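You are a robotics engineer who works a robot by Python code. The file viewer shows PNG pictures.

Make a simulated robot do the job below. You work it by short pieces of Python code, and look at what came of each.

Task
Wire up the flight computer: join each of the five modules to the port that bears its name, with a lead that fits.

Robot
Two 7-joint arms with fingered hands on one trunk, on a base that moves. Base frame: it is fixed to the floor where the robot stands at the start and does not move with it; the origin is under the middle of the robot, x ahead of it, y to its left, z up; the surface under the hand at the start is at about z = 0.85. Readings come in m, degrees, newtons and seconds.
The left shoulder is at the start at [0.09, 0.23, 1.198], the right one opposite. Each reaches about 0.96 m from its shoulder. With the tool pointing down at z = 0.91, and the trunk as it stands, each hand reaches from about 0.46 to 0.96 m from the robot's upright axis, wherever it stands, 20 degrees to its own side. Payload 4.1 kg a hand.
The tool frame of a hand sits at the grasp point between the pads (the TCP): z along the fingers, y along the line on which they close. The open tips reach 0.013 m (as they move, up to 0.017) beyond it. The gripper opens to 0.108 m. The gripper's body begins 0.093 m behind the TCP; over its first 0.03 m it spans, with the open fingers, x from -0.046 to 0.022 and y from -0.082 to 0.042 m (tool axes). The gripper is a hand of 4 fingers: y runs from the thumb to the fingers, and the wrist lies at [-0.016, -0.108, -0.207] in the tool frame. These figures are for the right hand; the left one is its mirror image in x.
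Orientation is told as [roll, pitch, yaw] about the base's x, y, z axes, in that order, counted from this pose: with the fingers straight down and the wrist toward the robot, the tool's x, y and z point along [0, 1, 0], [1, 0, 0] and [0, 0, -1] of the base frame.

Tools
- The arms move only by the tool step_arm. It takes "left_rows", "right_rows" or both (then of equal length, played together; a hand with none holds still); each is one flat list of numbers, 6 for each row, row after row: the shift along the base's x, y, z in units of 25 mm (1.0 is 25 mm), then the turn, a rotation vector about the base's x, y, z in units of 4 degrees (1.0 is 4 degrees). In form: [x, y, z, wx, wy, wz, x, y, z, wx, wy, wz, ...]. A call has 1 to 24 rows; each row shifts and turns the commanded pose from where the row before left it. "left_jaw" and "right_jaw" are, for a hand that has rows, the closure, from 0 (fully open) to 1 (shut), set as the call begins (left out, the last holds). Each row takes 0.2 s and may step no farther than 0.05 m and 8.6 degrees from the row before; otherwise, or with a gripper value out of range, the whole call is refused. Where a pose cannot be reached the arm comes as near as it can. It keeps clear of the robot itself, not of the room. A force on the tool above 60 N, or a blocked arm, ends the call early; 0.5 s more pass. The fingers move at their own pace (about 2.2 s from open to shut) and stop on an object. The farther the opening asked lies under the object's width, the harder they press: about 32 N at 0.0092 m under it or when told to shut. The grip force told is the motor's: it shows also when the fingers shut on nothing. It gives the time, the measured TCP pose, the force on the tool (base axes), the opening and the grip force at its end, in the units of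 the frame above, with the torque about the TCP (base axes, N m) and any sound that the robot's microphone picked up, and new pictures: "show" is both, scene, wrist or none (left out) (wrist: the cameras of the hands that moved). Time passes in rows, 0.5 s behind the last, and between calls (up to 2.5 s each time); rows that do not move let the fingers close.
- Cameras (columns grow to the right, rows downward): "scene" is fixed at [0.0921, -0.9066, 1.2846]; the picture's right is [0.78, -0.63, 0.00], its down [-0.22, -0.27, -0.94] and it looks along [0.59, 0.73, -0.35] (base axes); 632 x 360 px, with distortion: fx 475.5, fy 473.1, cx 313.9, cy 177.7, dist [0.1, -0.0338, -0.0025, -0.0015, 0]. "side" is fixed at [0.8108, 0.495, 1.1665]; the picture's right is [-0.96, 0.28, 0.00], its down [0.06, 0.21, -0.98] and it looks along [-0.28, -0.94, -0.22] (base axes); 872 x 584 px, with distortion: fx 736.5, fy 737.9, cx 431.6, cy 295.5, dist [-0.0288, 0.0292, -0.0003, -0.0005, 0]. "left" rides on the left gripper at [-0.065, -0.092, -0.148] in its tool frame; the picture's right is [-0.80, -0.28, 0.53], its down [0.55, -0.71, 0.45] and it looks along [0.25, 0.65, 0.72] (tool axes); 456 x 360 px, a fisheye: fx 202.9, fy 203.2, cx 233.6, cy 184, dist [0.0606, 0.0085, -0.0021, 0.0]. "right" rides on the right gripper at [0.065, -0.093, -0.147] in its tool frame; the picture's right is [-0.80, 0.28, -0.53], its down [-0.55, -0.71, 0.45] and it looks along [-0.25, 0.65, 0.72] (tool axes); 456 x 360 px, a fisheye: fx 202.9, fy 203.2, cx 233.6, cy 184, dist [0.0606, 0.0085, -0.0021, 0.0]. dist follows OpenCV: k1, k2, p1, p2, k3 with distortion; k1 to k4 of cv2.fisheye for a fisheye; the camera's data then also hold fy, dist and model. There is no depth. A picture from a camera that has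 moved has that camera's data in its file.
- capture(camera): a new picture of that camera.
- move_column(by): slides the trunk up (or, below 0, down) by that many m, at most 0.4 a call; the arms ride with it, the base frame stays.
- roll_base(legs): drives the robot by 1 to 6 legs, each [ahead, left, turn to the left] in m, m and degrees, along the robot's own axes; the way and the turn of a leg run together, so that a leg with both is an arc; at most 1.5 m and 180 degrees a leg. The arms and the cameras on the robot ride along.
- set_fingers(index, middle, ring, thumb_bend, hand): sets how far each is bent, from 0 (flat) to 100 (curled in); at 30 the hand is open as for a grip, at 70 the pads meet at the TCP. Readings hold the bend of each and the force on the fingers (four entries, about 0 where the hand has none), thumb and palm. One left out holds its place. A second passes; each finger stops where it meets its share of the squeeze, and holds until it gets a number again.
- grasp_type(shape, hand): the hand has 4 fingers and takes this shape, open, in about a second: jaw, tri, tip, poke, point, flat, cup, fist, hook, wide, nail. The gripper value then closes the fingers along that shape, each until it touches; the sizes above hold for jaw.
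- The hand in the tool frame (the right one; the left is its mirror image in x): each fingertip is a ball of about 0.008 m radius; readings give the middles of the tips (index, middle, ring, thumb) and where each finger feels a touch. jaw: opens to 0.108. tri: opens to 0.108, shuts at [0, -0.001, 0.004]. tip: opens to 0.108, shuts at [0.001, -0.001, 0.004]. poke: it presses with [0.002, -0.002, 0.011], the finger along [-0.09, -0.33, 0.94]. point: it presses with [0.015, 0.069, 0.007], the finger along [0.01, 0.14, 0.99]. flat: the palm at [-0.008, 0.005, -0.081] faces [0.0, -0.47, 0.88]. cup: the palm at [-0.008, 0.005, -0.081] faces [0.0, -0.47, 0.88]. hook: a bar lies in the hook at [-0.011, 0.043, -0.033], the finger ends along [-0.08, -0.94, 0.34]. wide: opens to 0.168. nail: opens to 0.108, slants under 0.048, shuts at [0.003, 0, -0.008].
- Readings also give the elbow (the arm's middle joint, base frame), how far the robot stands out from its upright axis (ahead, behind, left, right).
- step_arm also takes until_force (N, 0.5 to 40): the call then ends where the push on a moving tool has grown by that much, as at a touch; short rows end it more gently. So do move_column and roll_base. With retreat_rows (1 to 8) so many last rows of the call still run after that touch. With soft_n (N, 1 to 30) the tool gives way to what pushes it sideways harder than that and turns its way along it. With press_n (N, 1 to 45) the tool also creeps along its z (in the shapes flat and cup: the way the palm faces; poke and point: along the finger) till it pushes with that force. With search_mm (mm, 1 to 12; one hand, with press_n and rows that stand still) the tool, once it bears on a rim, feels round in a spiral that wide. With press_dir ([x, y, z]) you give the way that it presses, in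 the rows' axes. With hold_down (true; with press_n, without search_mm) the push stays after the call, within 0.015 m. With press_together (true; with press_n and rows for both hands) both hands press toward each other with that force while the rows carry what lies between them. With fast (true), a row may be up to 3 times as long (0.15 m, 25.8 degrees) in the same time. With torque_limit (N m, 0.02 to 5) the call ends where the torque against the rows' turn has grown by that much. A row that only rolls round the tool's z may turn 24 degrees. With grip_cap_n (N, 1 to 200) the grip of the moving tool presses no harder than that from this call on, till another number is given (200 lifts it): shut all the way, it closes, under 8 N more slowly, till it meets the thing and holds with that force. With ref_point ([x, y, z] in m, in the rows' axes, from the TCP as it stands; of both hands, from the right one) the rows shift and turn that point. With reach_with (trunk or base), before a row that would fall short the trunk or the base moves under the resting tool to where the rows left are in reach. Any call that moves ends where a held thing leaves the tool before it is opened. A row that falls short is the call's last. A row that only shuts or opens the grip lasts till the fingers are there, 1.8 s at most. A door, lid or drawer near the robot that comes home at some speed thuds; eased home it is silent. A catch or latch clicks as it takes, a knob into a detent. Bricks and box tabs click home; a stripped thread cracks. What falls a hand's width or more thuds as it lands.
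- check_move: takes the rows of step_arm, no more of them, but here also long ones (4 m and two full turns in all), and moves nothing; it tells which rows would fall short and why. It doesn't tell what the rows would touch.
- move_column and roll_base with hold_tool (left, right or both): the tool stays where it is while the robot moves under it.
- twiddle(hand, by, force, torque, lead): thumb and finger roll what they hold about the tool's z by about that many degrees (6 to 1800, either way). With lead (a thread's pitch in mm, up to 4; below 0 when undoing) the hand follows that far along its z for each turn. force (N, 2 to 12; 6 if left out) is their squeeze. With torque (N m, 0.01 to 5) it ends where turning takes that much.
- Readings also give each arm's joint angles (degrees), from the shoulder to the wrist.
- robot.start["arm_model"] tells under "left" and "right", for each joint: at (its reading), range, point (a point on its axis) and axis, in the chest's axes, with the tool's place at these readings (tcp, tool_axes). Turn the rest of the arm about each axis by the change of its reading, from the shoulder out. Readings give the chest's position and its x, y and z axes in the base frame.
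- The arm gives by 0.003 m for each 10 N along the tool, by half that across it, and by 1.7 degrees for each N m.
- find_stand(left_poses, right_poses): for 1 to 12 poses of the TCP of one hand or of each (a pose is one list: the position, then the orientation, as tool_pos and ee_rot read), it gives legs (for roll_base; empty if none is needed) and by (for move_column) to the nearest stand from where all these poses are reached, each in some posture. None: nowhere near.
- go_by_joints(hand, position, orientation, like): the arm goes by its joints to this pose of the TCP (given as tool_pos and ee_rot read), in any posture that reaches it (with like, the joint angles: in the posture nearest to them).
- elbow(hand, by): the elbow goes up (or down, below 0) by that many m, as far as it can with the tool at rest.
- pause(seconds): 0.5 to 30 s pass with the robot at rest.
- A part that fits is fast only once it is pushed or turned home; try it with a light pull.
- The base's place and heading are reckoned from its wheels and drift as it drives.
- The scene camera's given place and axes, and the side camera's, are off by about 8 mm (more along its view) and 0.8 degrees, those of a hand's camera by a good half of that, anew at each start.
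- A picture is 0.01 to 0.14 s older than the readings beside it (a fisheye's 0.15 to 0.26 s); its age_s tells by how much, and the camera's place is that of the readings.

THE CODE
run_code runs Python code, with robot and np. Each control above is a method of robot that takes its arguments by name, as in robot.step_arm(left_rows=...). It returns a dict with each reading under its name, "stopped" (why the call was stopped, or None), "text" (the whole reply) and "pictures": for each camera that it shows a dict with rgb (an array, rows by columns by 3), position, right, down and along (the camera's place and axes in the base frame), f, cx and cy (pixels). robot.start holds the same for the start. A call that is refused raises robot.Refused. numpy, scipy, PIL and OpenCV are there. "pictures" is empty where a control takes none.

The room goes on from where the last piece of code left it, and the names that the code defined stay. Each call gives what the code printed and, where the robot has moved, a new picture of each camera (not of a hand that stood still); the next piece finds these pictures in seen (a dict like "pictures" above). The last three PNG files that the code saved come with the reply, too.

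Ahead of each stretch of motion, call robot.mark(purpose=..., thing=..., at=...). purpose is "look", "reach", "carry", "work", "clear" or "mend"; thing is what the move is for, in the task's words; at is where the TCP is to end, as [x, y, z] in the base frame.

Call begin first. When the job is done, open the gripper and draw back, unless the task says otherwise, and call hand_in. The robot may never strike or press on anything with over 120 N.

Request:
begin()

```text
The code runs in /workdir/runs/start0.
clock: 0.0
left_tool_pos: [0.6727, -0.0414, 1.1647]
left_ee_rot: [0.1, 0.0, -0.1]
left_contact_force: [0.1, -0.4, -0.3]
left_wrist_torque: [-0.01, 0.02, 0.01]
left_width: 0.1073
left_finger_force: 0.0
left_shape: jaw
left_bend: [30.0, 30.0, 30.0, 30.0]
left_finger forces: [0.0, 0.0, 0.0, 0.1, 0.0, 0.1]
left_fingertips: [[-0.0096, 0.0609, 0.0042], [0.0099, 0.0611, 0.004], [0.0278, 0.0617, 0.0001], [0.0065, -0.0605, 0.0022]]
left_joint angles: [115.6, 37.2, -86.9, 75.5, -93.4, 74.5, -115.2]
left_elbow: [0.4211, 0.2794, 1.3812]
right_tool_pos: [0.4092, -0.5362, 1.1252]
right_ee_rot: [0.1, 0.1, 0.0]
right_contact_force: [-0.6, 0.7, 0.2]
right_wrist_torque: [-0.01, 0.03, 0.0]
right_width: 0.1076
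right_finger_force: 0.1
right_shape: jaw
right_bend: [30.0, 30.0, 30.0, 30.0]
right_finger forces: [0.1, 0.1, 0.1, 0.0, 0.0, 0.0]
right_fingertips: [[0.0087, 0.0609, 0.0048], [-0.0098, 0.0631, 0.0037], [-0.0279, 0.0621, -0.0002], [-0.0073, -0.0605, 0.0021]]
right_joint angles: [-18.7, 79.5, 54.2, 130.3, 88.0, -91.0, 27.9]
right_elbow: [0.0322, -0.6215, 1.1288]
trunk travel left (down, up): [-0.675, 0.265]
robot x, y, heading: [-0.002, -0.0007, 0.1]
stands out: [0.755, 0.289, 0.353, 0.692]
chest position: [0.0032, -0.0033, 1.168]
chest axes: [[1.0, 0.0, -0.0032], [0.0, 1.0, 0.0021], [0.0032, -0.0021, 1.0]]
at 0 s; pictures: scene, right, left, side
```

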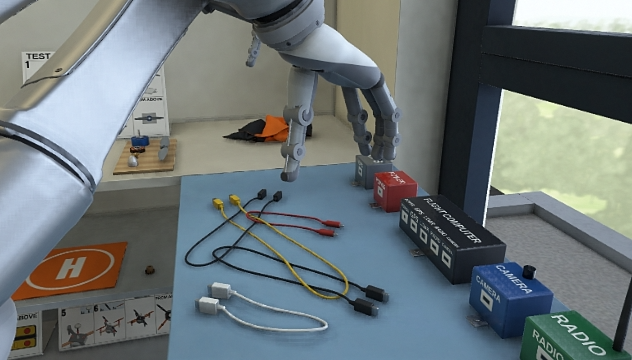

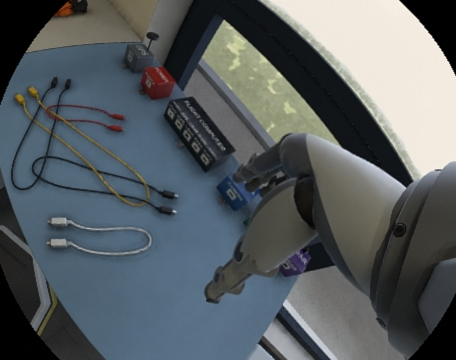

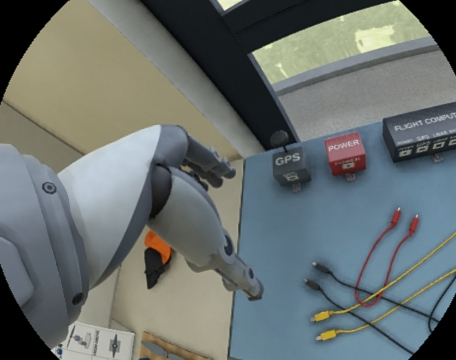

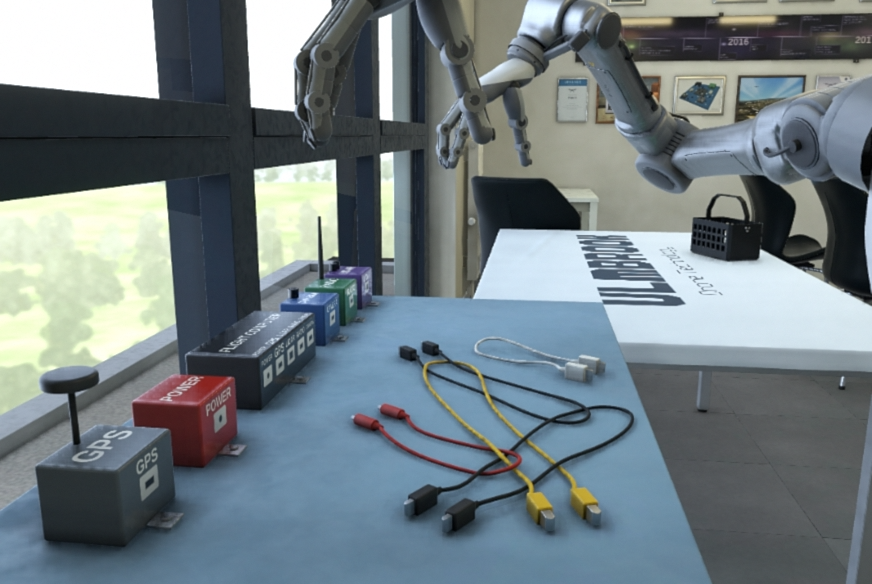

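```python
import cv2, numpy as np, os
from PIL import Image
print(robot.start.keys())
P=robot.start['pictures']
for k,v in P.items():
    print(k,{a:(b if a!='rgb' else b.shape) for a,b in v.items()})
print(robot.start['arm_model'])
def save(name,img,s=1,box=None):
    if box is not None:
        x0,y0,x1,y1=box; img=img[y0:y1,x0:x1]
    img=cv2.resize(img,None,fx=s,fy=s,interpolation=cv2.INTER_CUBIC)
    Image.fromarray(img).save(name)
save('a.png',P['side']['rgb'],3,(0,200,440,584))
save('b.png',P['side']['rgb'],4,(330,310,660,560))
save('c.png',P['scene']['rgb'],3,(160,130,632,360))
print(os.getcwd())
```

```text
dict_keys(['stopped', 'text', 'clock', 'left_tool_pos', 'left_ee_rot', 'left_contact_force', 'left_wrist_torque', 'left_width', 'left_finger_force', 'left_shape', 'left_bend', 'left_finger forces', 'left_fingertips', 'left_joint angles', 'left_elbow', 'right_tool_pos', 'right_ee_rot', 'right_contact_force', 'right_wrist_torque', 'right_width', 'right_finger_force', 'right_shape', 'right_bend', 'right_finger forces', 'right_fingertips', 'right_joint angles', 'right_elbow', 'trunk travel left (down, up)', 'robot x, y, heading', 'stands out', 'chest position', 'chest axes', 'pictures', 'arm_model'])
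scene {'position': array([ 0.0921, -0.9066,  1.2846]), 'right': array([ 0.7802, -0.6255,  0.    ]), 'down': array([-0.2192, -0.2735, -0.9366]), 'along': array([ 0.5858,  0.7307, -0.3505]), 'f': 475.5, 'cx': 313.9, 'cy': 177.7, 'fy': 473.1, 'dist': array([ 0.1   , -0.0338, -0.0025, -0.0015,  0.    ]), 'model': 'radial', 'age_s': 0.107, 'rgb': (360, 632, 3)}
right {'position': array([ 0.3162, -0.4721,  1.273 ]), 'right': array([ 0.2839, -0.7974,  0.5326]), 'down': array([-0.7061, -0.5497, -0.4465]), 'along': array([ 0.6487, -0.2493, -0.719 ]), 'f': 202.9, 'cx': 233.6, 'cy': 184.0, 'fy': 203.2, 'dist': array([ 0.0606,  0.0085, -0.0021,  0.    ]), 'model': 'fisheye', 'age_s': 0.167, 'rgb': (360, 456, 3)}
left {'position': array([ 0.5828, -0.1071,  1.3111]), 'right': array([-0.2828, -0.7964, -0.5346]), 'down': array([-0.706 ,  0.5502, -0.4459]), 'along': array([ 0.6493,  0.2513, -0.7178]), 'f': 202.9, 'cx': 233.6, 'cy': 184.0, 'fy': 203.2, 'dist': array([ 0.0606,  0.0085, -0.0021,  0.    ]), 'model': 'fisheye', 'age_s': 0.23, 'rgb': (360, 456, 3)}
side {'position': array([0.8108, 0.495 , 1.1665]), 'right': array([-0.9586,  0.2849,  0.    ]), 'down': array([ 0.0622,  0.2094, -0.9758]), 'along': array([-0.278 , -0.9354, -0.2185]), 'f': 736.5, 'cx': 431.6, 'cy': 295.5, 'fy': 737.9, 'dist': array([-0.0288,  0.0292, -0.0003, -0.0005,  0.    ]), 'model': 'radial', 'age_s': 0.066, 'rgb': (584, 872, 3)}
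{'left': {'at': [115.55, 37.18, -86.86, 75.45, -93.42, 74.54, -115.17], 'range': [[-66.0, 170.0], [-23.0, 147.0], [-147.0, 147.0], [2.0, 144.0], [-164.0, 164.0], [-115.0, 115.0], [-172.0, 172.0]], 'point': [[0.0663, 0.1681, 0.0002], [0.0858, 0.2326, 0.0298], [0.183, 0.2565, 0.0862], [0.4188, 0.2821, 0.2149], [0.4939, 0.2039, 0.2348], [0.5566, -0.0197, 0.208], [0.59, -0.0198, 0.1642]], 'axis': [[0.0009, -0.956, -0.2935], [-0.4341, -0.2648, 0.8611], [-0.8463, -0.2079, -0.4905], [0.4504, 0.2128, -0.8671], [-0.4881, 0.8719, -0.0396], [0.7194, 0.4276, 0.5474], [-0.6064, 0.0022, 0.7952]], 'slides': [False, False, False, False, False, False, False], 'tcp': [0.666, -0.0365, 0.0017], 'tool_axes': [[-0.0006, 1.0, -0.0033], [1.0, 0.0006, 0.0057], [0.0057, -0.0033, -1.0]]}, 'right': {'at': [-18.68, 79.55, 54.19, 130.28, 88.01, -90.99, 27.88], 'range': [[-66.0, 170.0], [-23.0, 147.0], [-147.0, 147.0], [2.0, 144.0], [-164.0, 164.0], [-115.0, 115.0], [-172.0, 172.0]], 'point': [[0.0663, -0.1632, 0.0009], [0.0593, -0.2364, 0.0021], [0.0423, -0.3486, -0.0159], [0.0273, -0.617, -0.0393], [0.1129, -0.5953, 0.0267], [0.2926, -0.5475, 0.1683], [0.3259, -0.5476, 0.1245]], 'axis': [[-0.001, -0.9547, 0.2975], [-0.9483, 0.0953, 0.3027], [-0.1481, -0.9765, -0.1564], [-0.6048, -0.0358, 0.7956], [0.6927, 0.4693, 0.5476], [0.3717, -0.883, 0.2866], [0.606, -0.0031, -0.7955]], 'slides': [False, False, False, False, False, False, False], 'tcp': [0.4019, -0.5321, -0.0382], 'tool_axes': [[0.0004, 1.0, -0.0036], [1.0, -0.0004, 0.0052], [0.0052, -0.0036, -1.0]]}}
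/workdir/runs/start0
at 0 s; pictures: a.png, b.png, c.png
```

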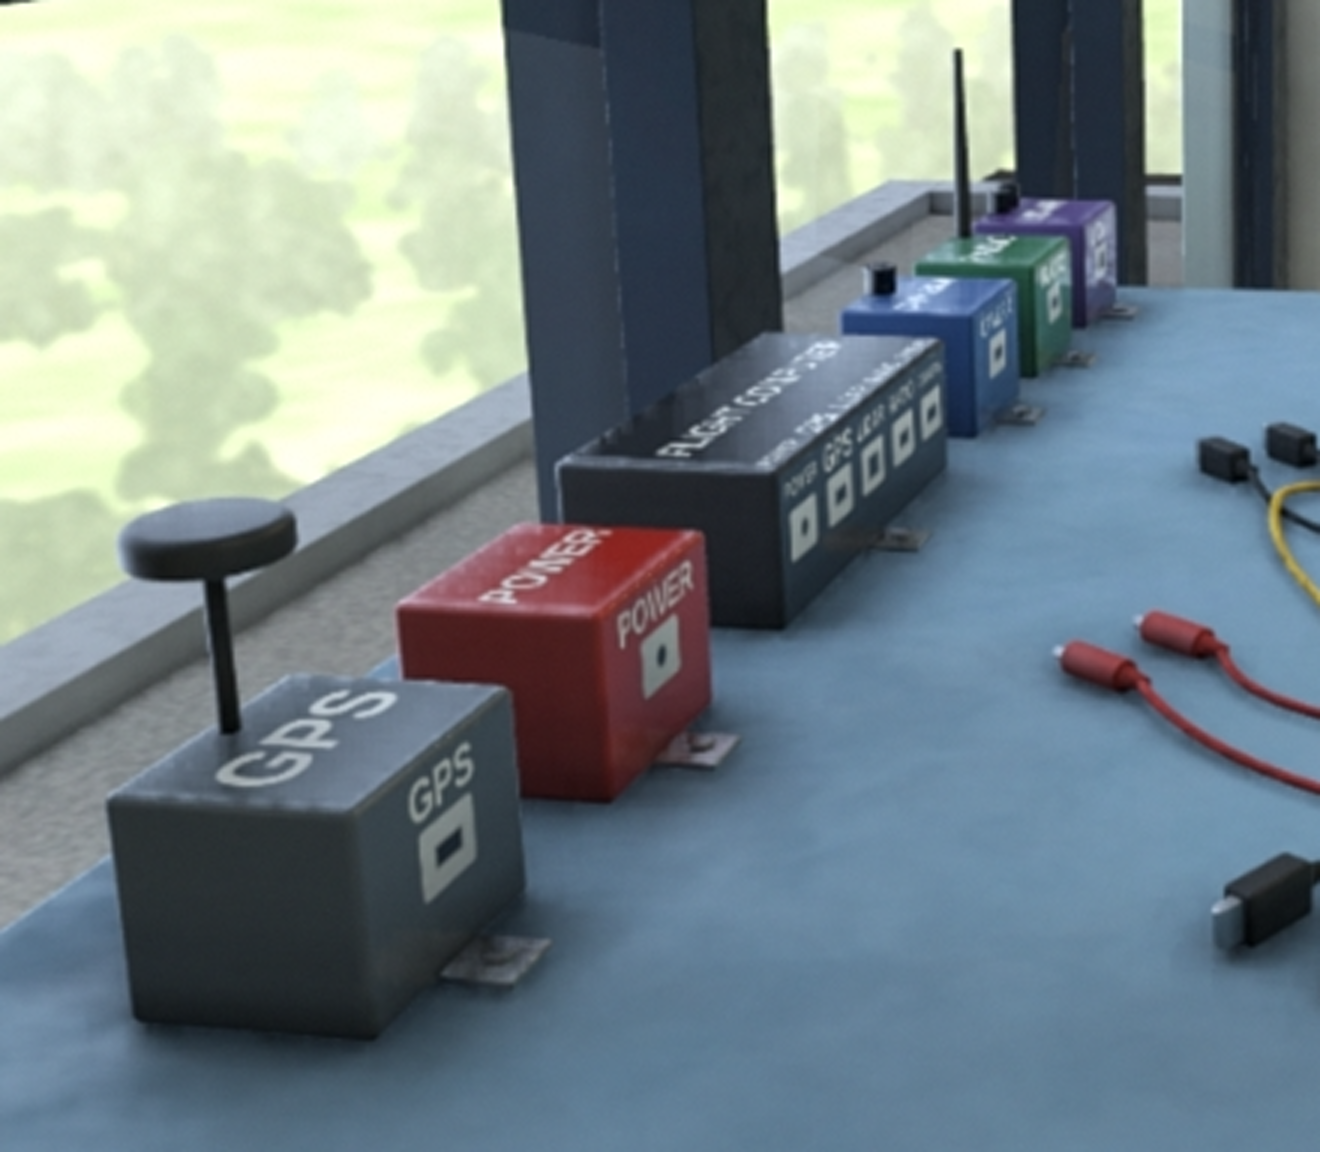

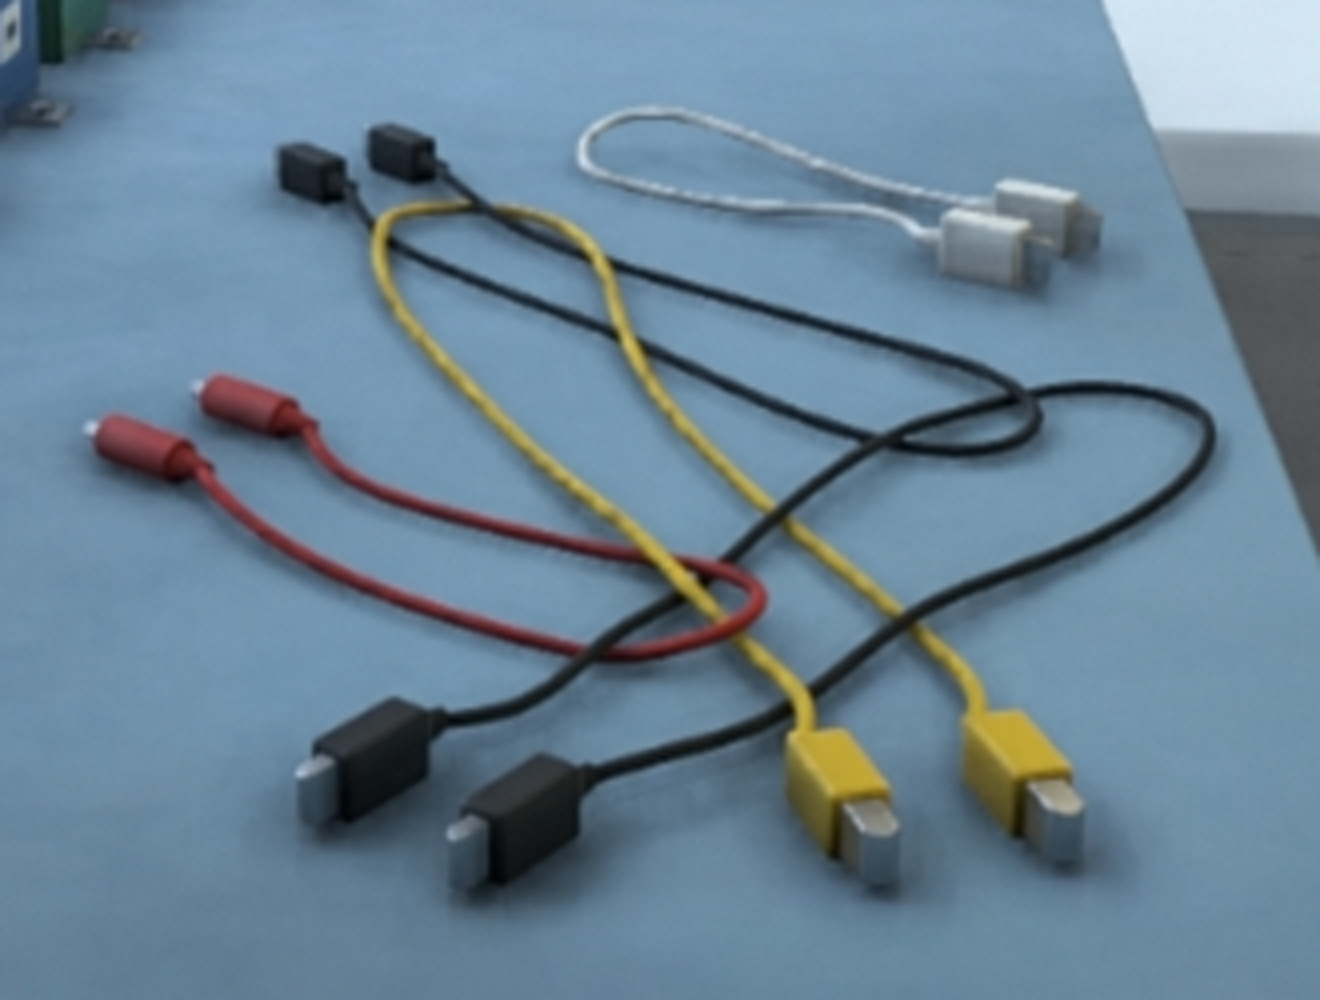

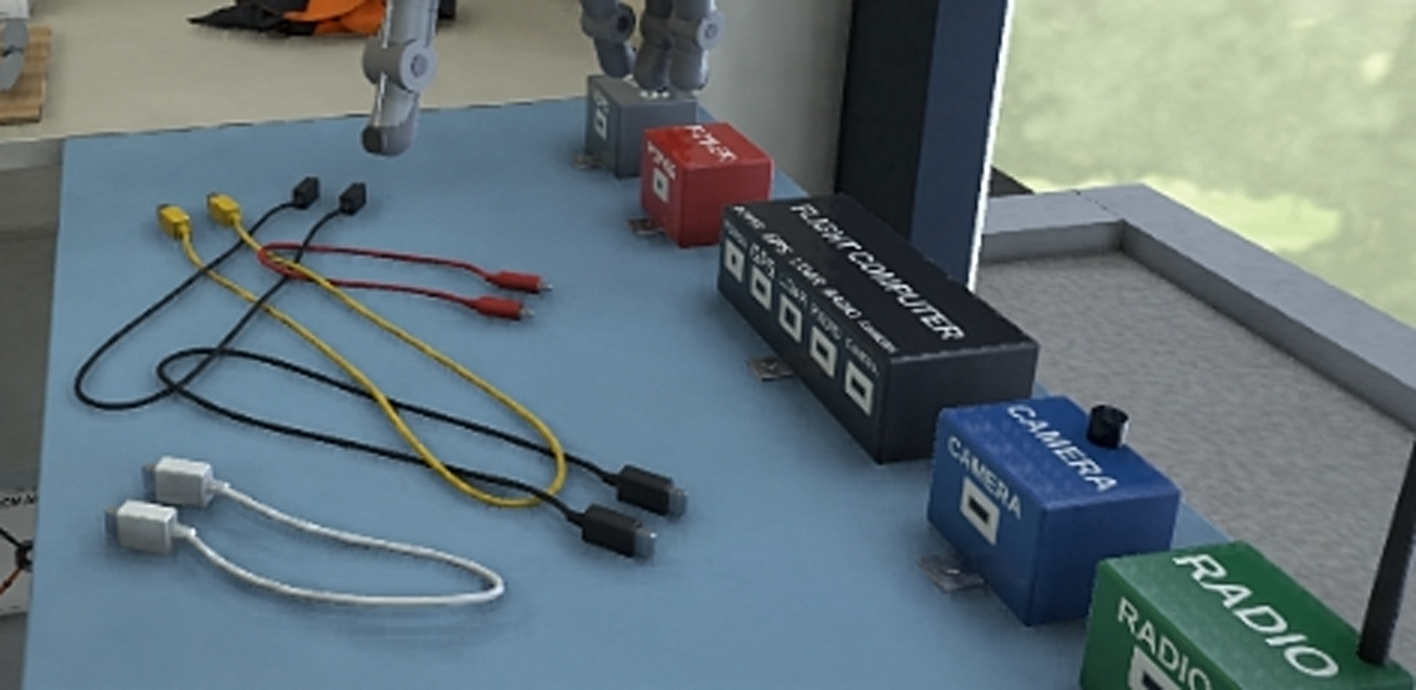

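```python
def cap(cam,n=1):
    ims=[];
    for i in range(n):
        r=robot.capture(camera=cam); p=r['pictures'][cam]; ims.append(p['rgb'].astype(float))
    p=dict(p); p['rgb']=np.clip(np.mean(ims,0),0,255).astype(np.uint8); p['n']=n
    p['sd']=np.std(ims,0).mean()
    return p
C0={}
for c in ['scene','side','left','right']:
    C0[c]=cap(c,6); print(c,C0[c]['sd'],C0[c]['position'])
save('a.png',C0['left']['rgb'],5,(240,100,456,360))
save('b.png',C0['right']['rgb'],4,(0,20,330,300))
save('c.png',C0['side']['rgb'],8,(230,240,390,420))
```

```text
scene 0.66273996354986 [ 0.0921 -0.9066  1.2846]
side 0.6748919209726738 [0.8108 0.495  1.1665]
left 4.126708803056571 [ 0.5828 -0.1071  1.3111]
right 3.9402923143331847 [ 0.3162 -0.4721  1.273 ]
at 0 s; pictures: a.png, b.png, c.png
```

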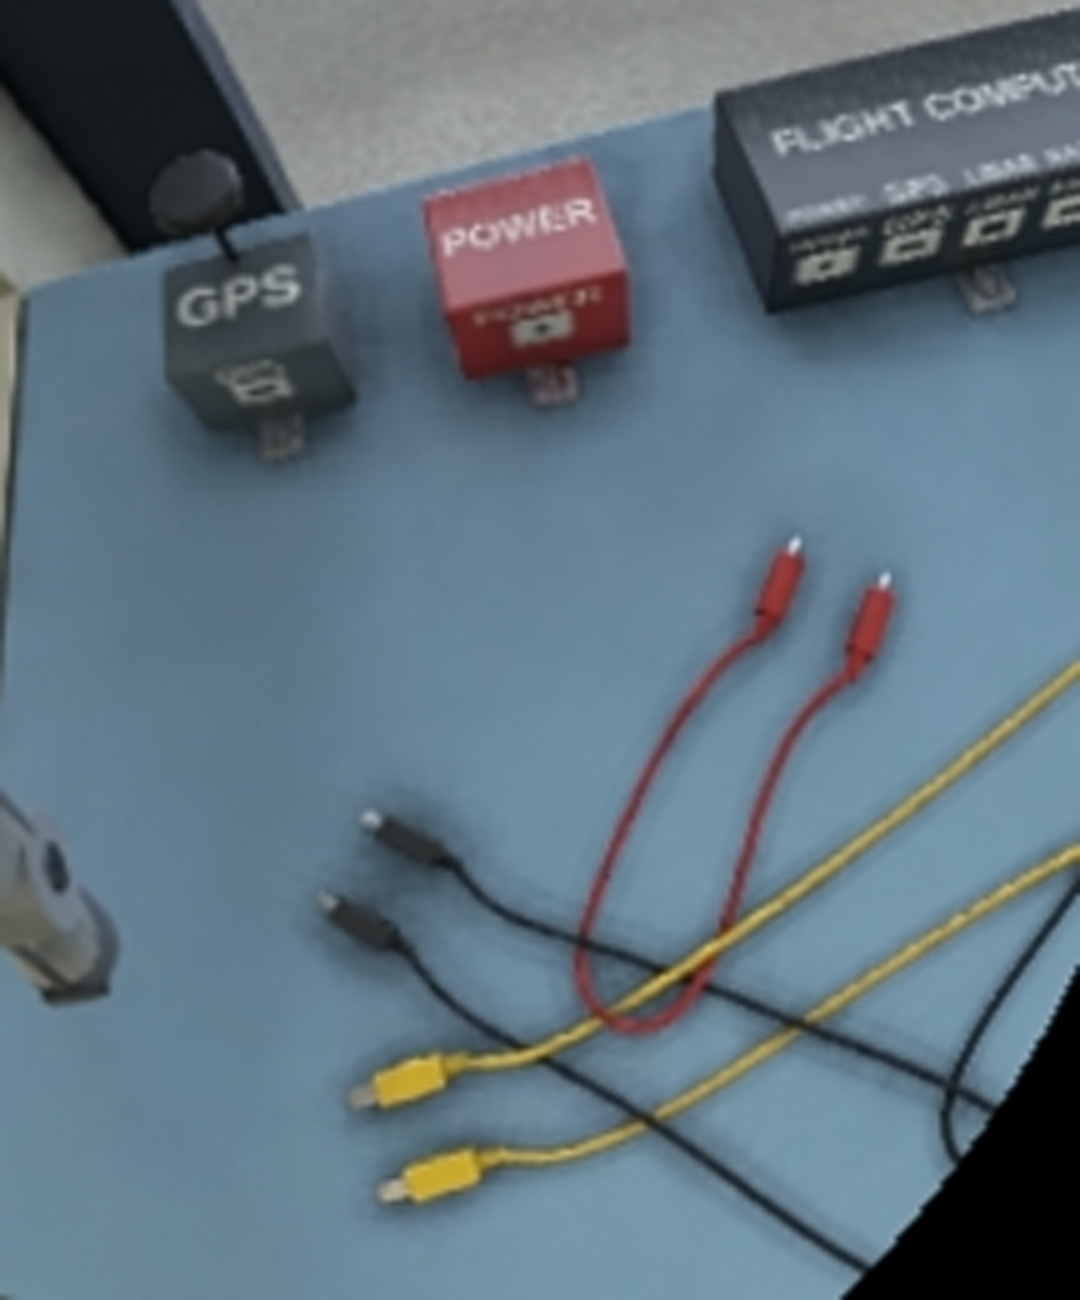

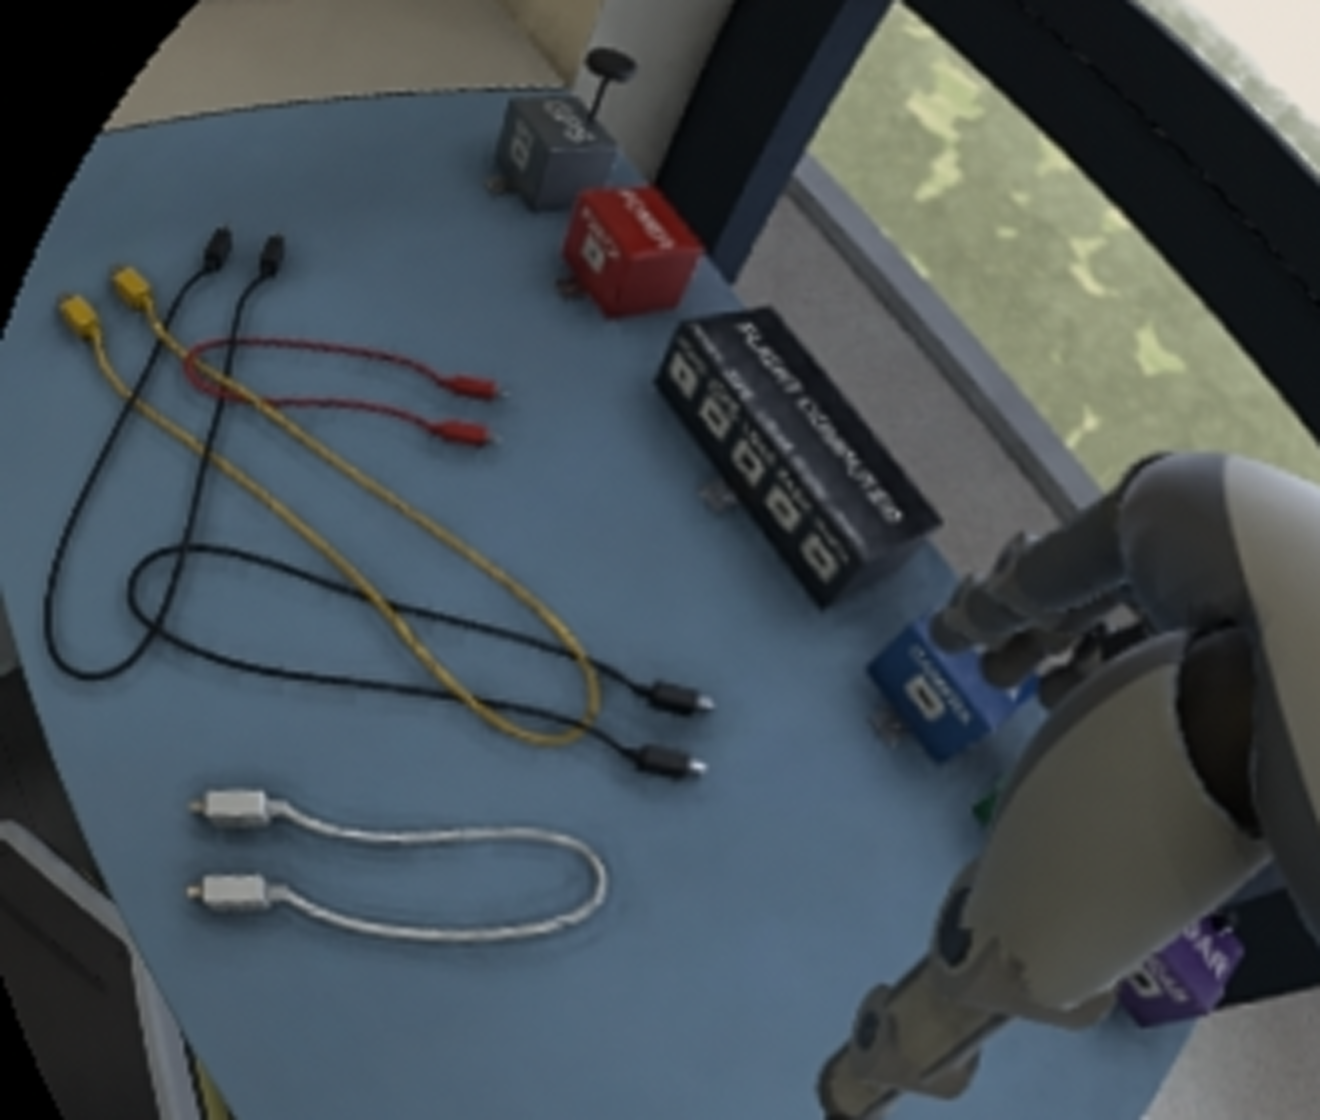

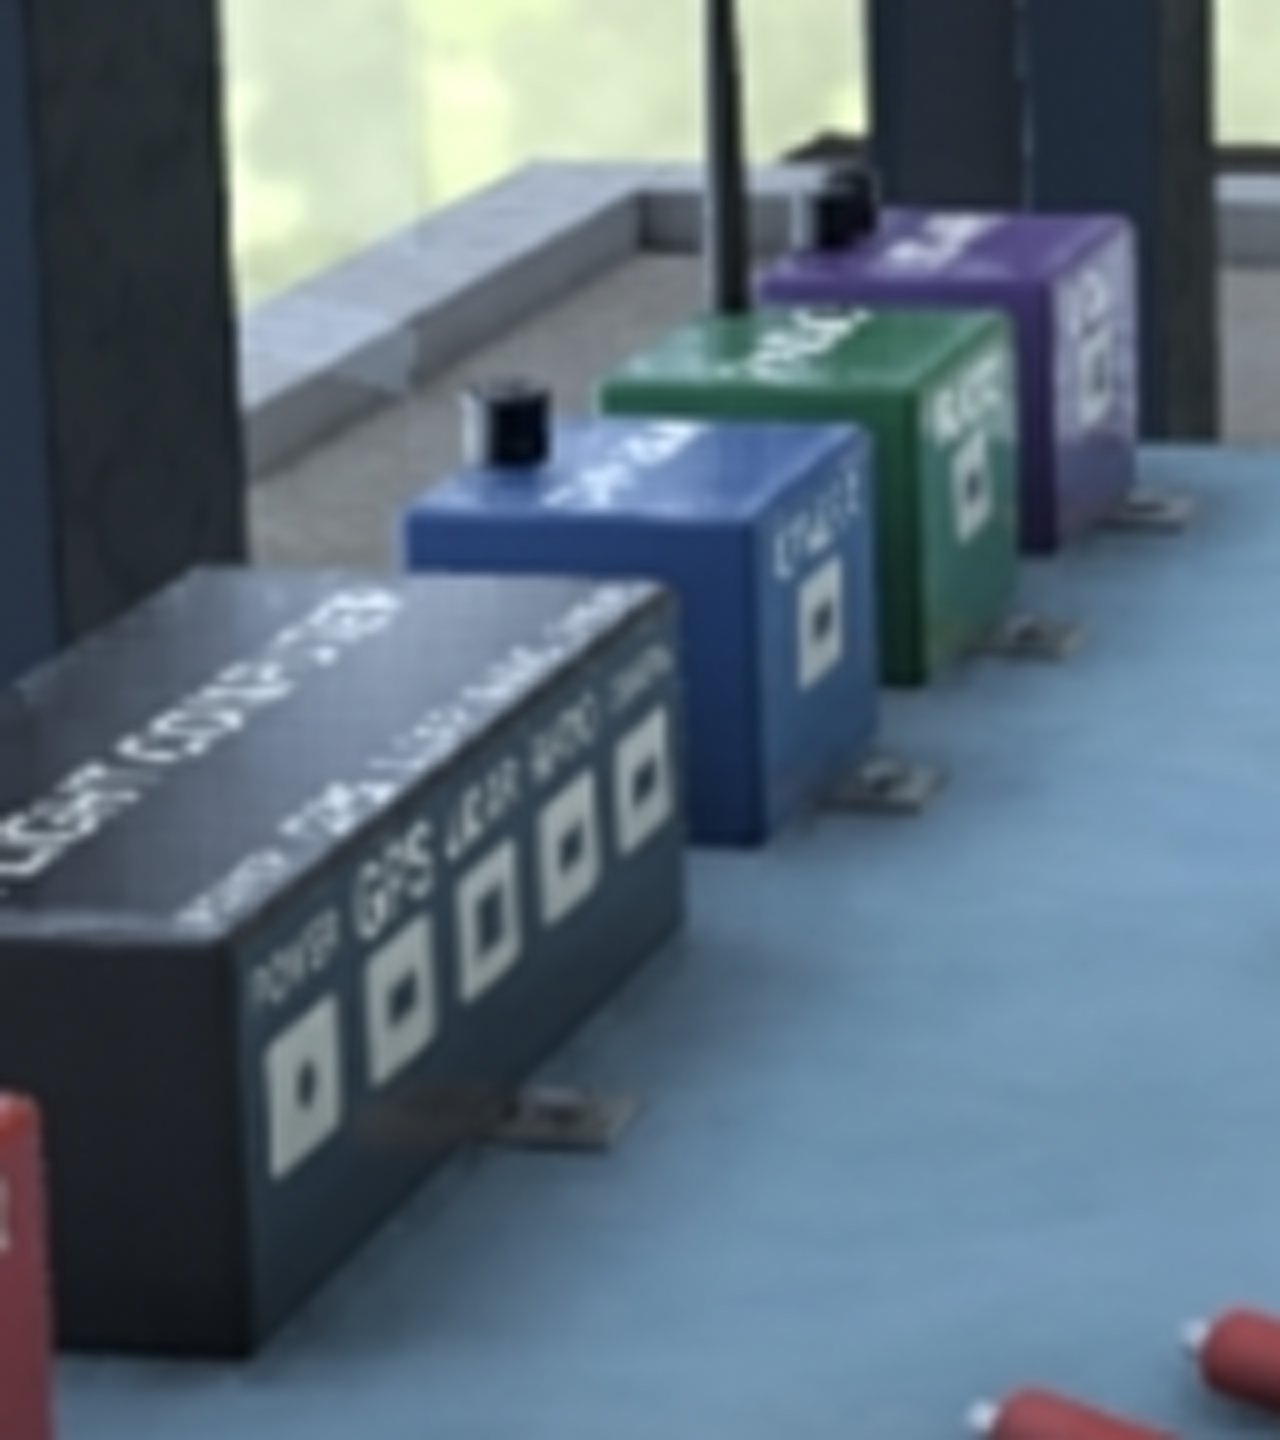

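```python
def Kof(p): return np.array([[p['f'],0,p['cx']],[0,p.get('fy',p['f']),p['cy']],[0,0,1.]])
def Rof(p):
    R=np.array([p['right'],p['down'],p['along']],float)
    U,_,Vt=np.linalg.svd(R); return U@Vt
def proj(p,X):
    X=np.asarray(X,float); sh=X.shape[:-1]; X=X.reshape(-1,3)
    Xc=(X-p['position'])@Rof(p).T
    d=p['dist']
    if p['model']=='fisheye':
        r=np.hypot(Xc[:,0],Xc[:,1]); th=np.arctan2(r,Xc[:,2])
        td=th*(1+d[0]*th**2+d[1]*th**4+d[2]*th**6+d[3]*th**8)
        s=td/np.maximum(r,1e-12); x=Xc[:,0]*s; y=Xc[:,1]*s
    else:
        a=Xc[:,0]/Xc[:,2]; b=Xc[:,1]/Xc[:,2]; r2=a*a+b*b
        k=1+d[0]*r2+d[1]*r2**2+d[4]*r2**3
        x=a*k+2*d[2]*a*b+d[3]*(r2+2*a*a); y=b*k+d[2]*(r2+2*b*b)+2*d[3]*a*b
    return np.stack([x*p['f']+p['cx'],y*p['fy']+p['cy']],-1).reshape(sh+(2,))
def ray(p,uv):
    uv=np.asarray(uv,float).reshape(-1,2); d=p['dist']
    if p['model']=='fisheye':
        x=(uv[:,0]-p['cx'])/p['f']; y=(uv[:,1]-p['cy'])/p['fy']; td=np.hypot(x,y); th=td.copy()
        for i in range(20):
            th=th-(th*(1+d[0]*th**2+d[1]*th**4+d[2]*th**6+d[3]*th**8)-td)/(1+3*d[0]*th**2+5*d[1]*th**4+7*d[2]*th**6+9*d[3]*th**8)
        s=np.sin(th)/np.maximum(td,1e-12); v=np.stack([x*s,y*s,np.cos(th)],-1)
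    else:
        n=cv2.undistortPoints(uv.reshape(-1,1,2),Kof(p),np.array(d,float)).reshape(-1,2)
        v=np.c_[n,np.ones(len(n))]; v/=np.linalg.norm(v,axis=1)[:,None]
    v=v@Rof(p)
    return v[0] if len(v)==1 else v
def onz(p,uv,z):
    v=ray(p,uv); return p['position']+v*((z-p['position'][2])/v[...,2])[...,None] if v.ndim>1 else p['position']+v*(z-p['position'][2])/v[2]
def tri(obs):
    A=np.zeros((3,3)); b=np.zeros(3)
    for p,uv in obs:
        v=ray(p,uv); M=np.eye(3)-np.outer(v,v); A+=M; b+=M@p['position']
    X=np.linalg.solve(A,b)
    return X,[np.round(proj(p,X)-uv,1) for p,uv in obs]
def plane_view(p,o,ex,ey,w,h,res):
    # o: the top-left corner; ex to the right; ey down
    u=np.arange(int(w/res))*res; v=np.arange(int(h/res))*res
    X=np.array(o)+u[None,:,None]*np.array(ex)+v[:,None,None]*np.array(ey)
    m=proj(p,X).astype(np.float32)
    return cv2.remap(p['rgb'],m[...,0],m[...,1],cv2.INTER_CUBIC)
def top(p,z,x0,x1,y0,y1,res,grid=0.05):
    im=plane_view(p,[x1,y1,z],[0,-1,0],[-1,0,0],y1-y0,x1-x0,res).copy()
    if grid:
        for x in np.arange(np.ceil(x0/grid)*grid,x1,grid):
            r=int(round((x1-x)/res)); cv2.line(im,(0,r),(12,r),(255,255,0),1); cv2.putText(im,'%.2f'%x,(14,r+4),0,0.4,(255,255,0),1)
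            for y in np.arange(np.ceil(y0/grid)*grid,y1,grid):
                c=int(round((y1-y)/res)); cv2.drawMarker(im,(c,r),(255,255,0),0,5,1)
        for y in np.arange(np.ceil(y0/grid)*grid,y1,grid):
            c=int(round((y1-y)/res)); cv2.putText(im,'%.2f'%y,(c-15,12),0,0.4,(255,255,0),1)
    return im
for n,c in zip('abc',['right','left','side']):
    save(n+'.png',top(C0[c],0.855,0.35,1.1,-0.75,0.2,0.0007))
```

```text
at 0 s; pictures: a.png, b.png, c.png
```

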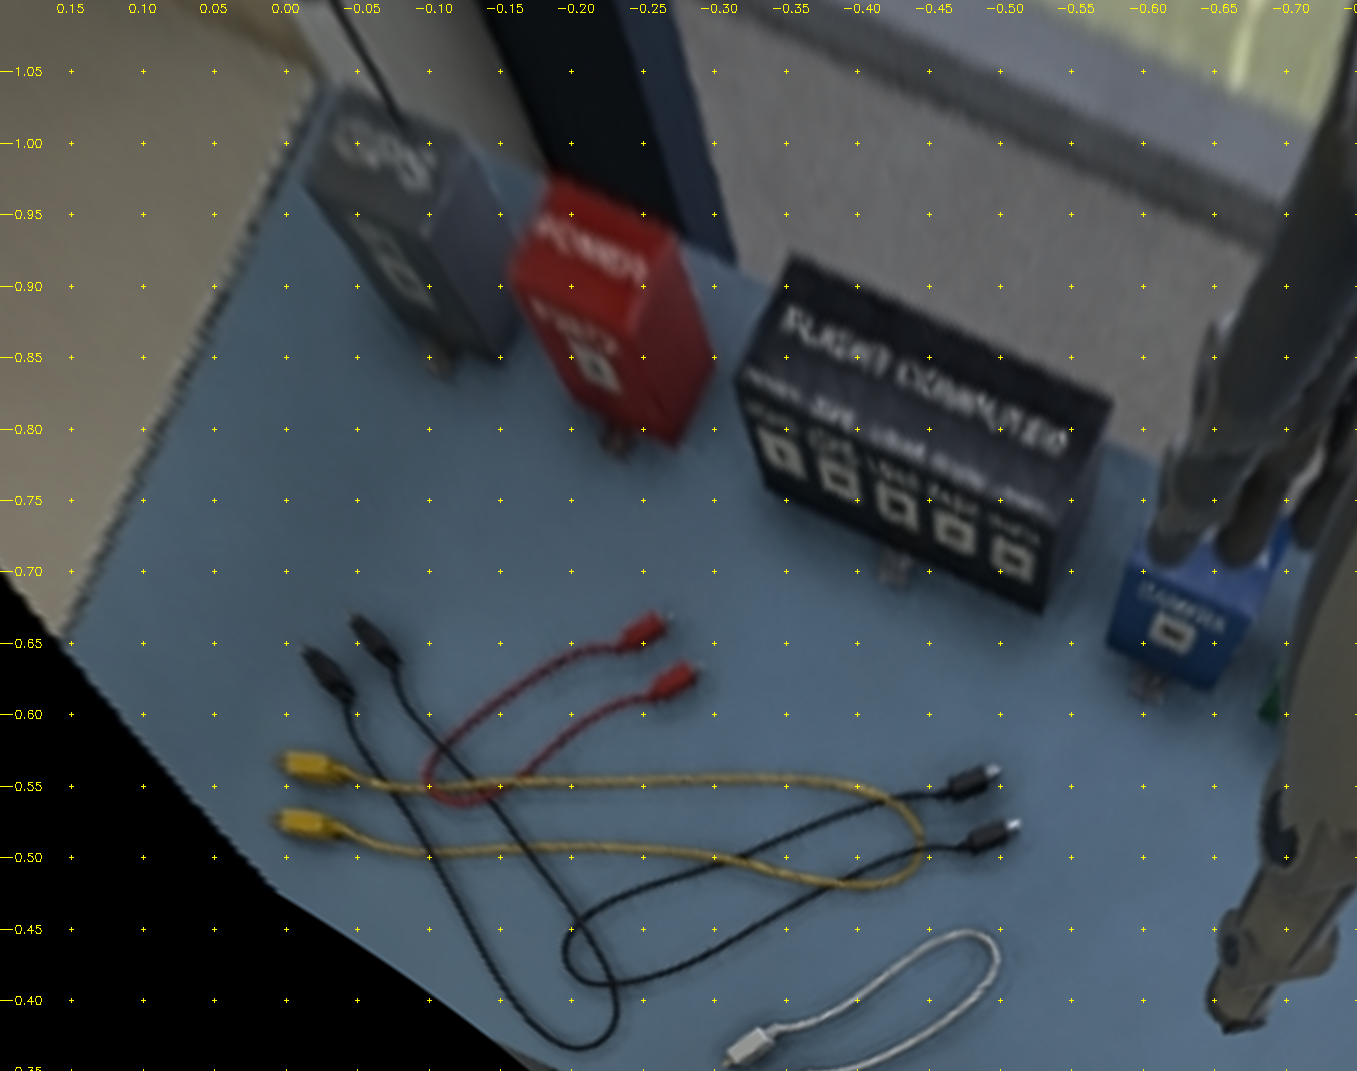

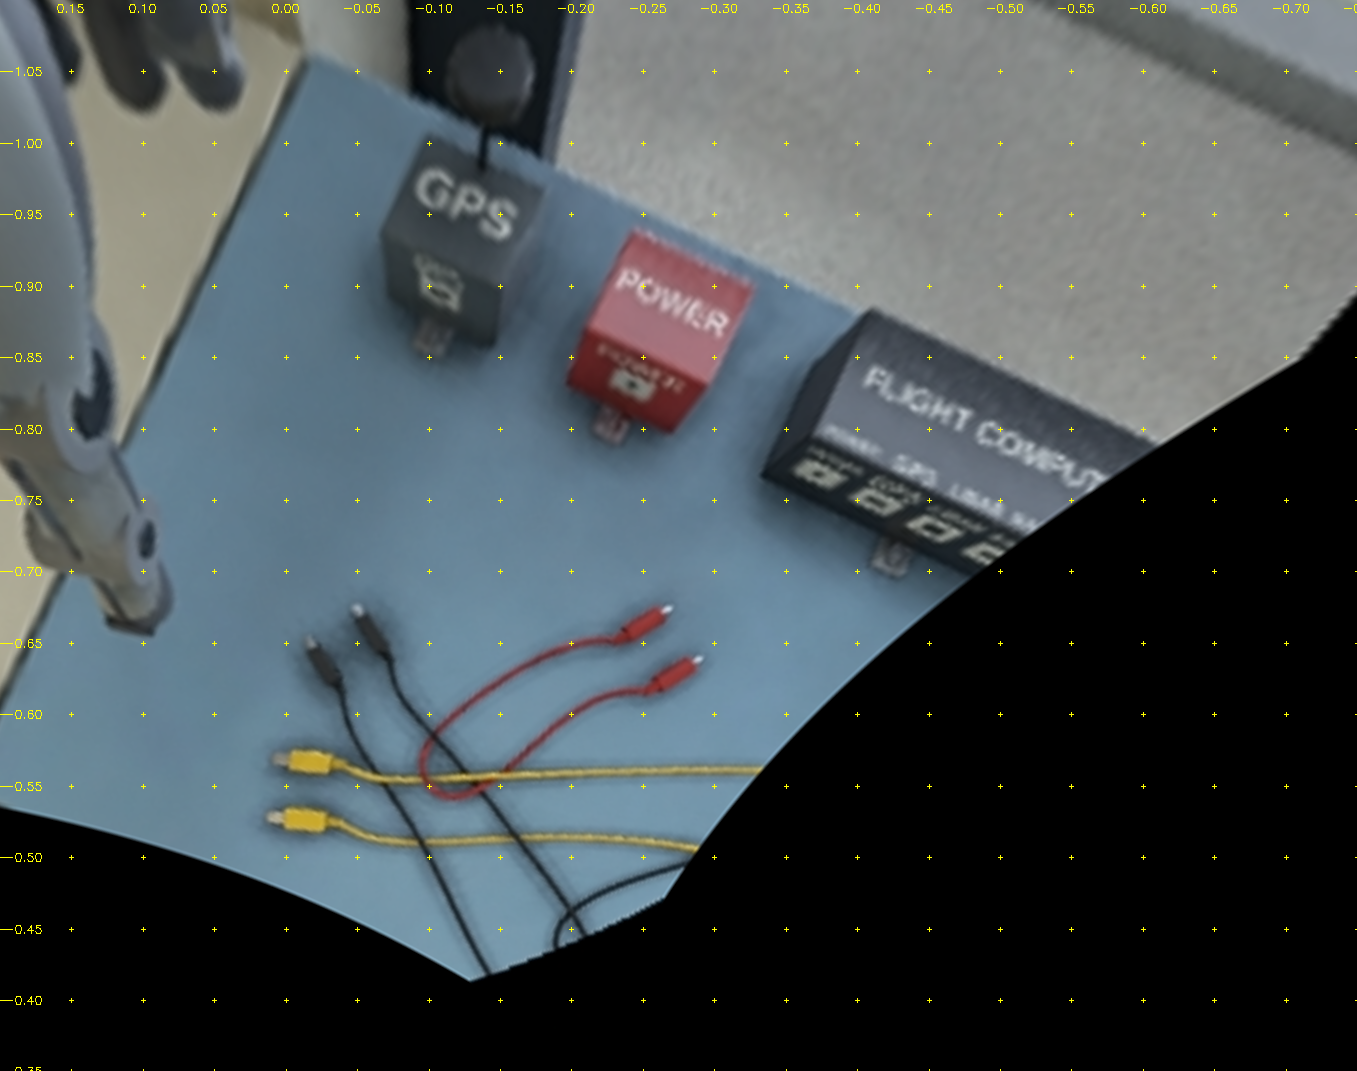

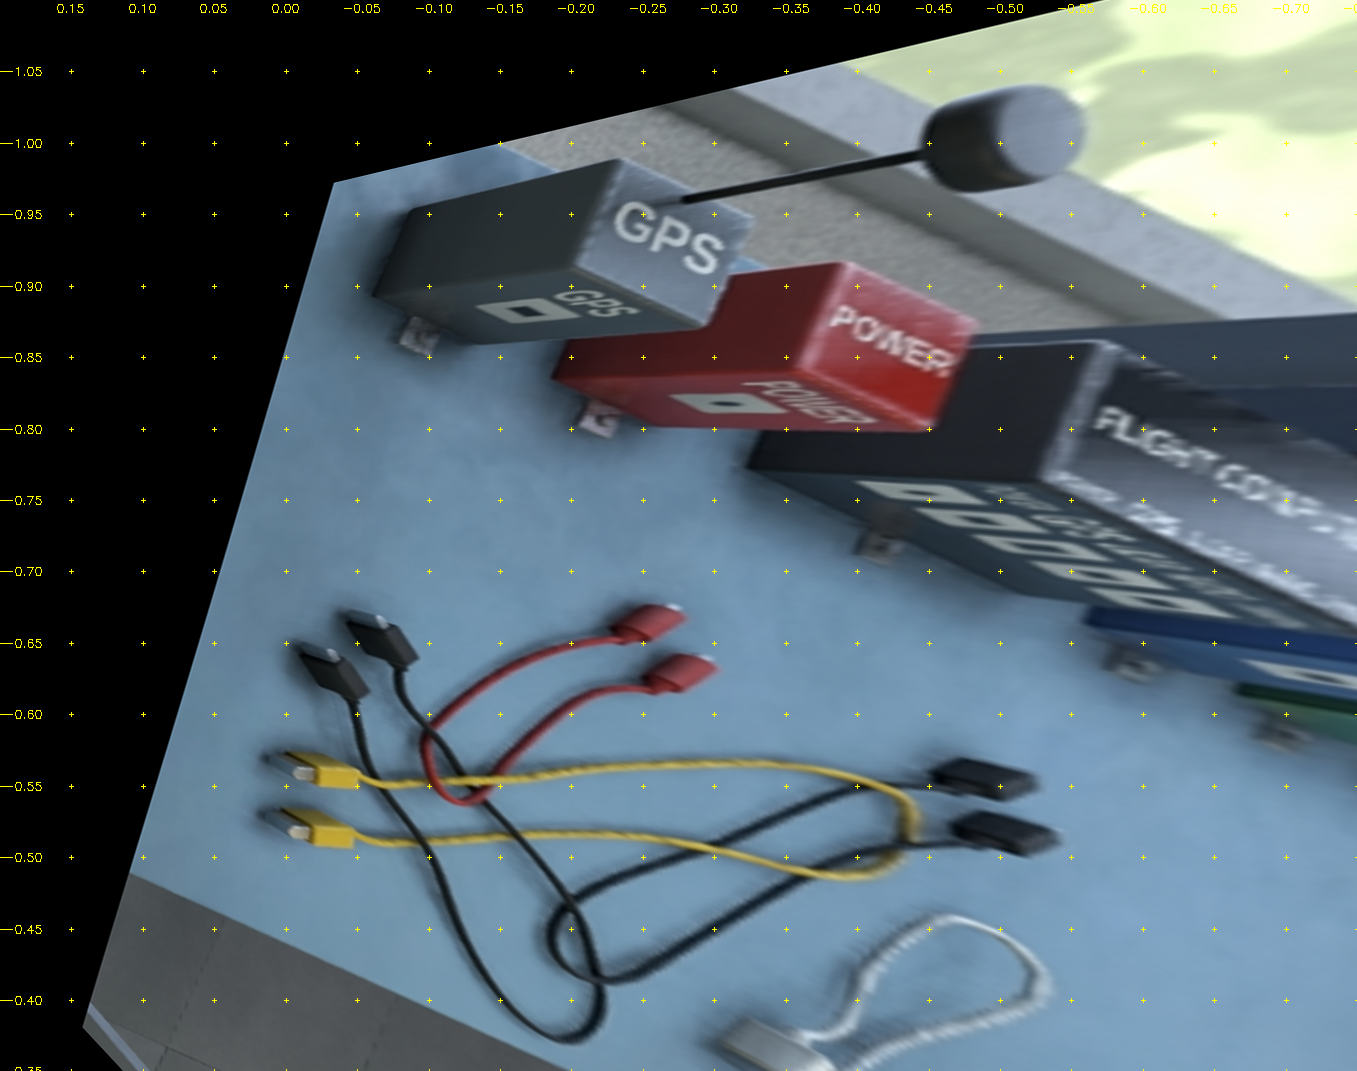

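```python
def crop(p,box,s,step=10,pts=None,gain=1.0,gamma=1.0):
    x0,y0,x1,y1=box
    img=p['rgb'] if isinstance(p,dict) else p
    M=np.array([[s,0,(0.5-x0)*s-0.5],[0,s,(0.5-y0)*s-0.5]],float)
    im=cv2.warpAffine(img,M,(int((x1-x0)*s),int((y1-y0)*s)),flags=cv2.INTER_CUBIC)
    if gain!=1 or gamma!=1: im=np.clip(255*(im/255.)**gamma*gain,0,255).astype(np.uint8)
    if step:
        for x in range(int(np.ceil(x0/step)*step),x1,step):
            c=int(round((x+0.5-x0)*s-0.5)); cv2.line(im,(c,0),(c,6),(255,255,0),1); cv2.putText(im,str(x),(c-10,18),0,0.35,(255,255,0),1)
            for y in range(int(np.ceil(y0/step)*step),y1,step):
                r=int(round((y+0.5-y0)*s-0.5)); cv2.circle(im,(c,r),1,(255,255,0),-1)
        for y in range(int(np.ceil(y0/step)*step),y1,step):
            r=int(round((y+0.5-y0)*s-0.5)); cv2.line(im,(0,r),(6,r),(255,255,0),1); cv2.putText(im,str(y),(8,r+4),0,0.35,(255,255,0),1)
    if pts is not None:
        for q in np.asarray(pts).reshape(-1,2):
            cv2.drawMarker(im,(int(round((q[0]+0.5-x0)*s-0.5)),int(round((q[1]+0.5-y0)*s-0.5))),(255,0,255),0,7,1)
    return im
def tile(ims,cols):
    h=max(i.shape[0] for i in ims); w=max(i.shape[1] for i in ims)
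    rows=(len(ims)+cols-1)//cols; o=np.zeros((rows*h,cols*w,3),np.uint8)
    for k,i in enumerate(ims): o[(k//cols)*h:(k//cols)*h+i.shape[0],(k%cols)*w:(k%cols)*w+i.shape[1]]=i
    return o
save('a.png',tile([crop(C0['side'],(395,475,485,545),8,gamma=0.7),crop(C0['side'],(520,475,610,545),8),crop(C0['side'],(390,325,480,395),8,gamma=0.7),crop(C0['side'],(540,335,630,405),8)],2))
save('b.png',tile([crop(C0['scene'],(185,270,255,325),10),crop(C0['scene'],(335,270,405,325),10,gamma=0.7),crop(C0['scene'],(205,180,275,235),10),crop(C0['scene'],(395,195,465,275),8)],2))
save('c.png',tile([crop(C0['side'],(100,400,250,560),5),crop(C0['scene'],(455,240,632,360),5)],2))
```

```text
at 0 s; pictures: a.png, b.png, c.png
```

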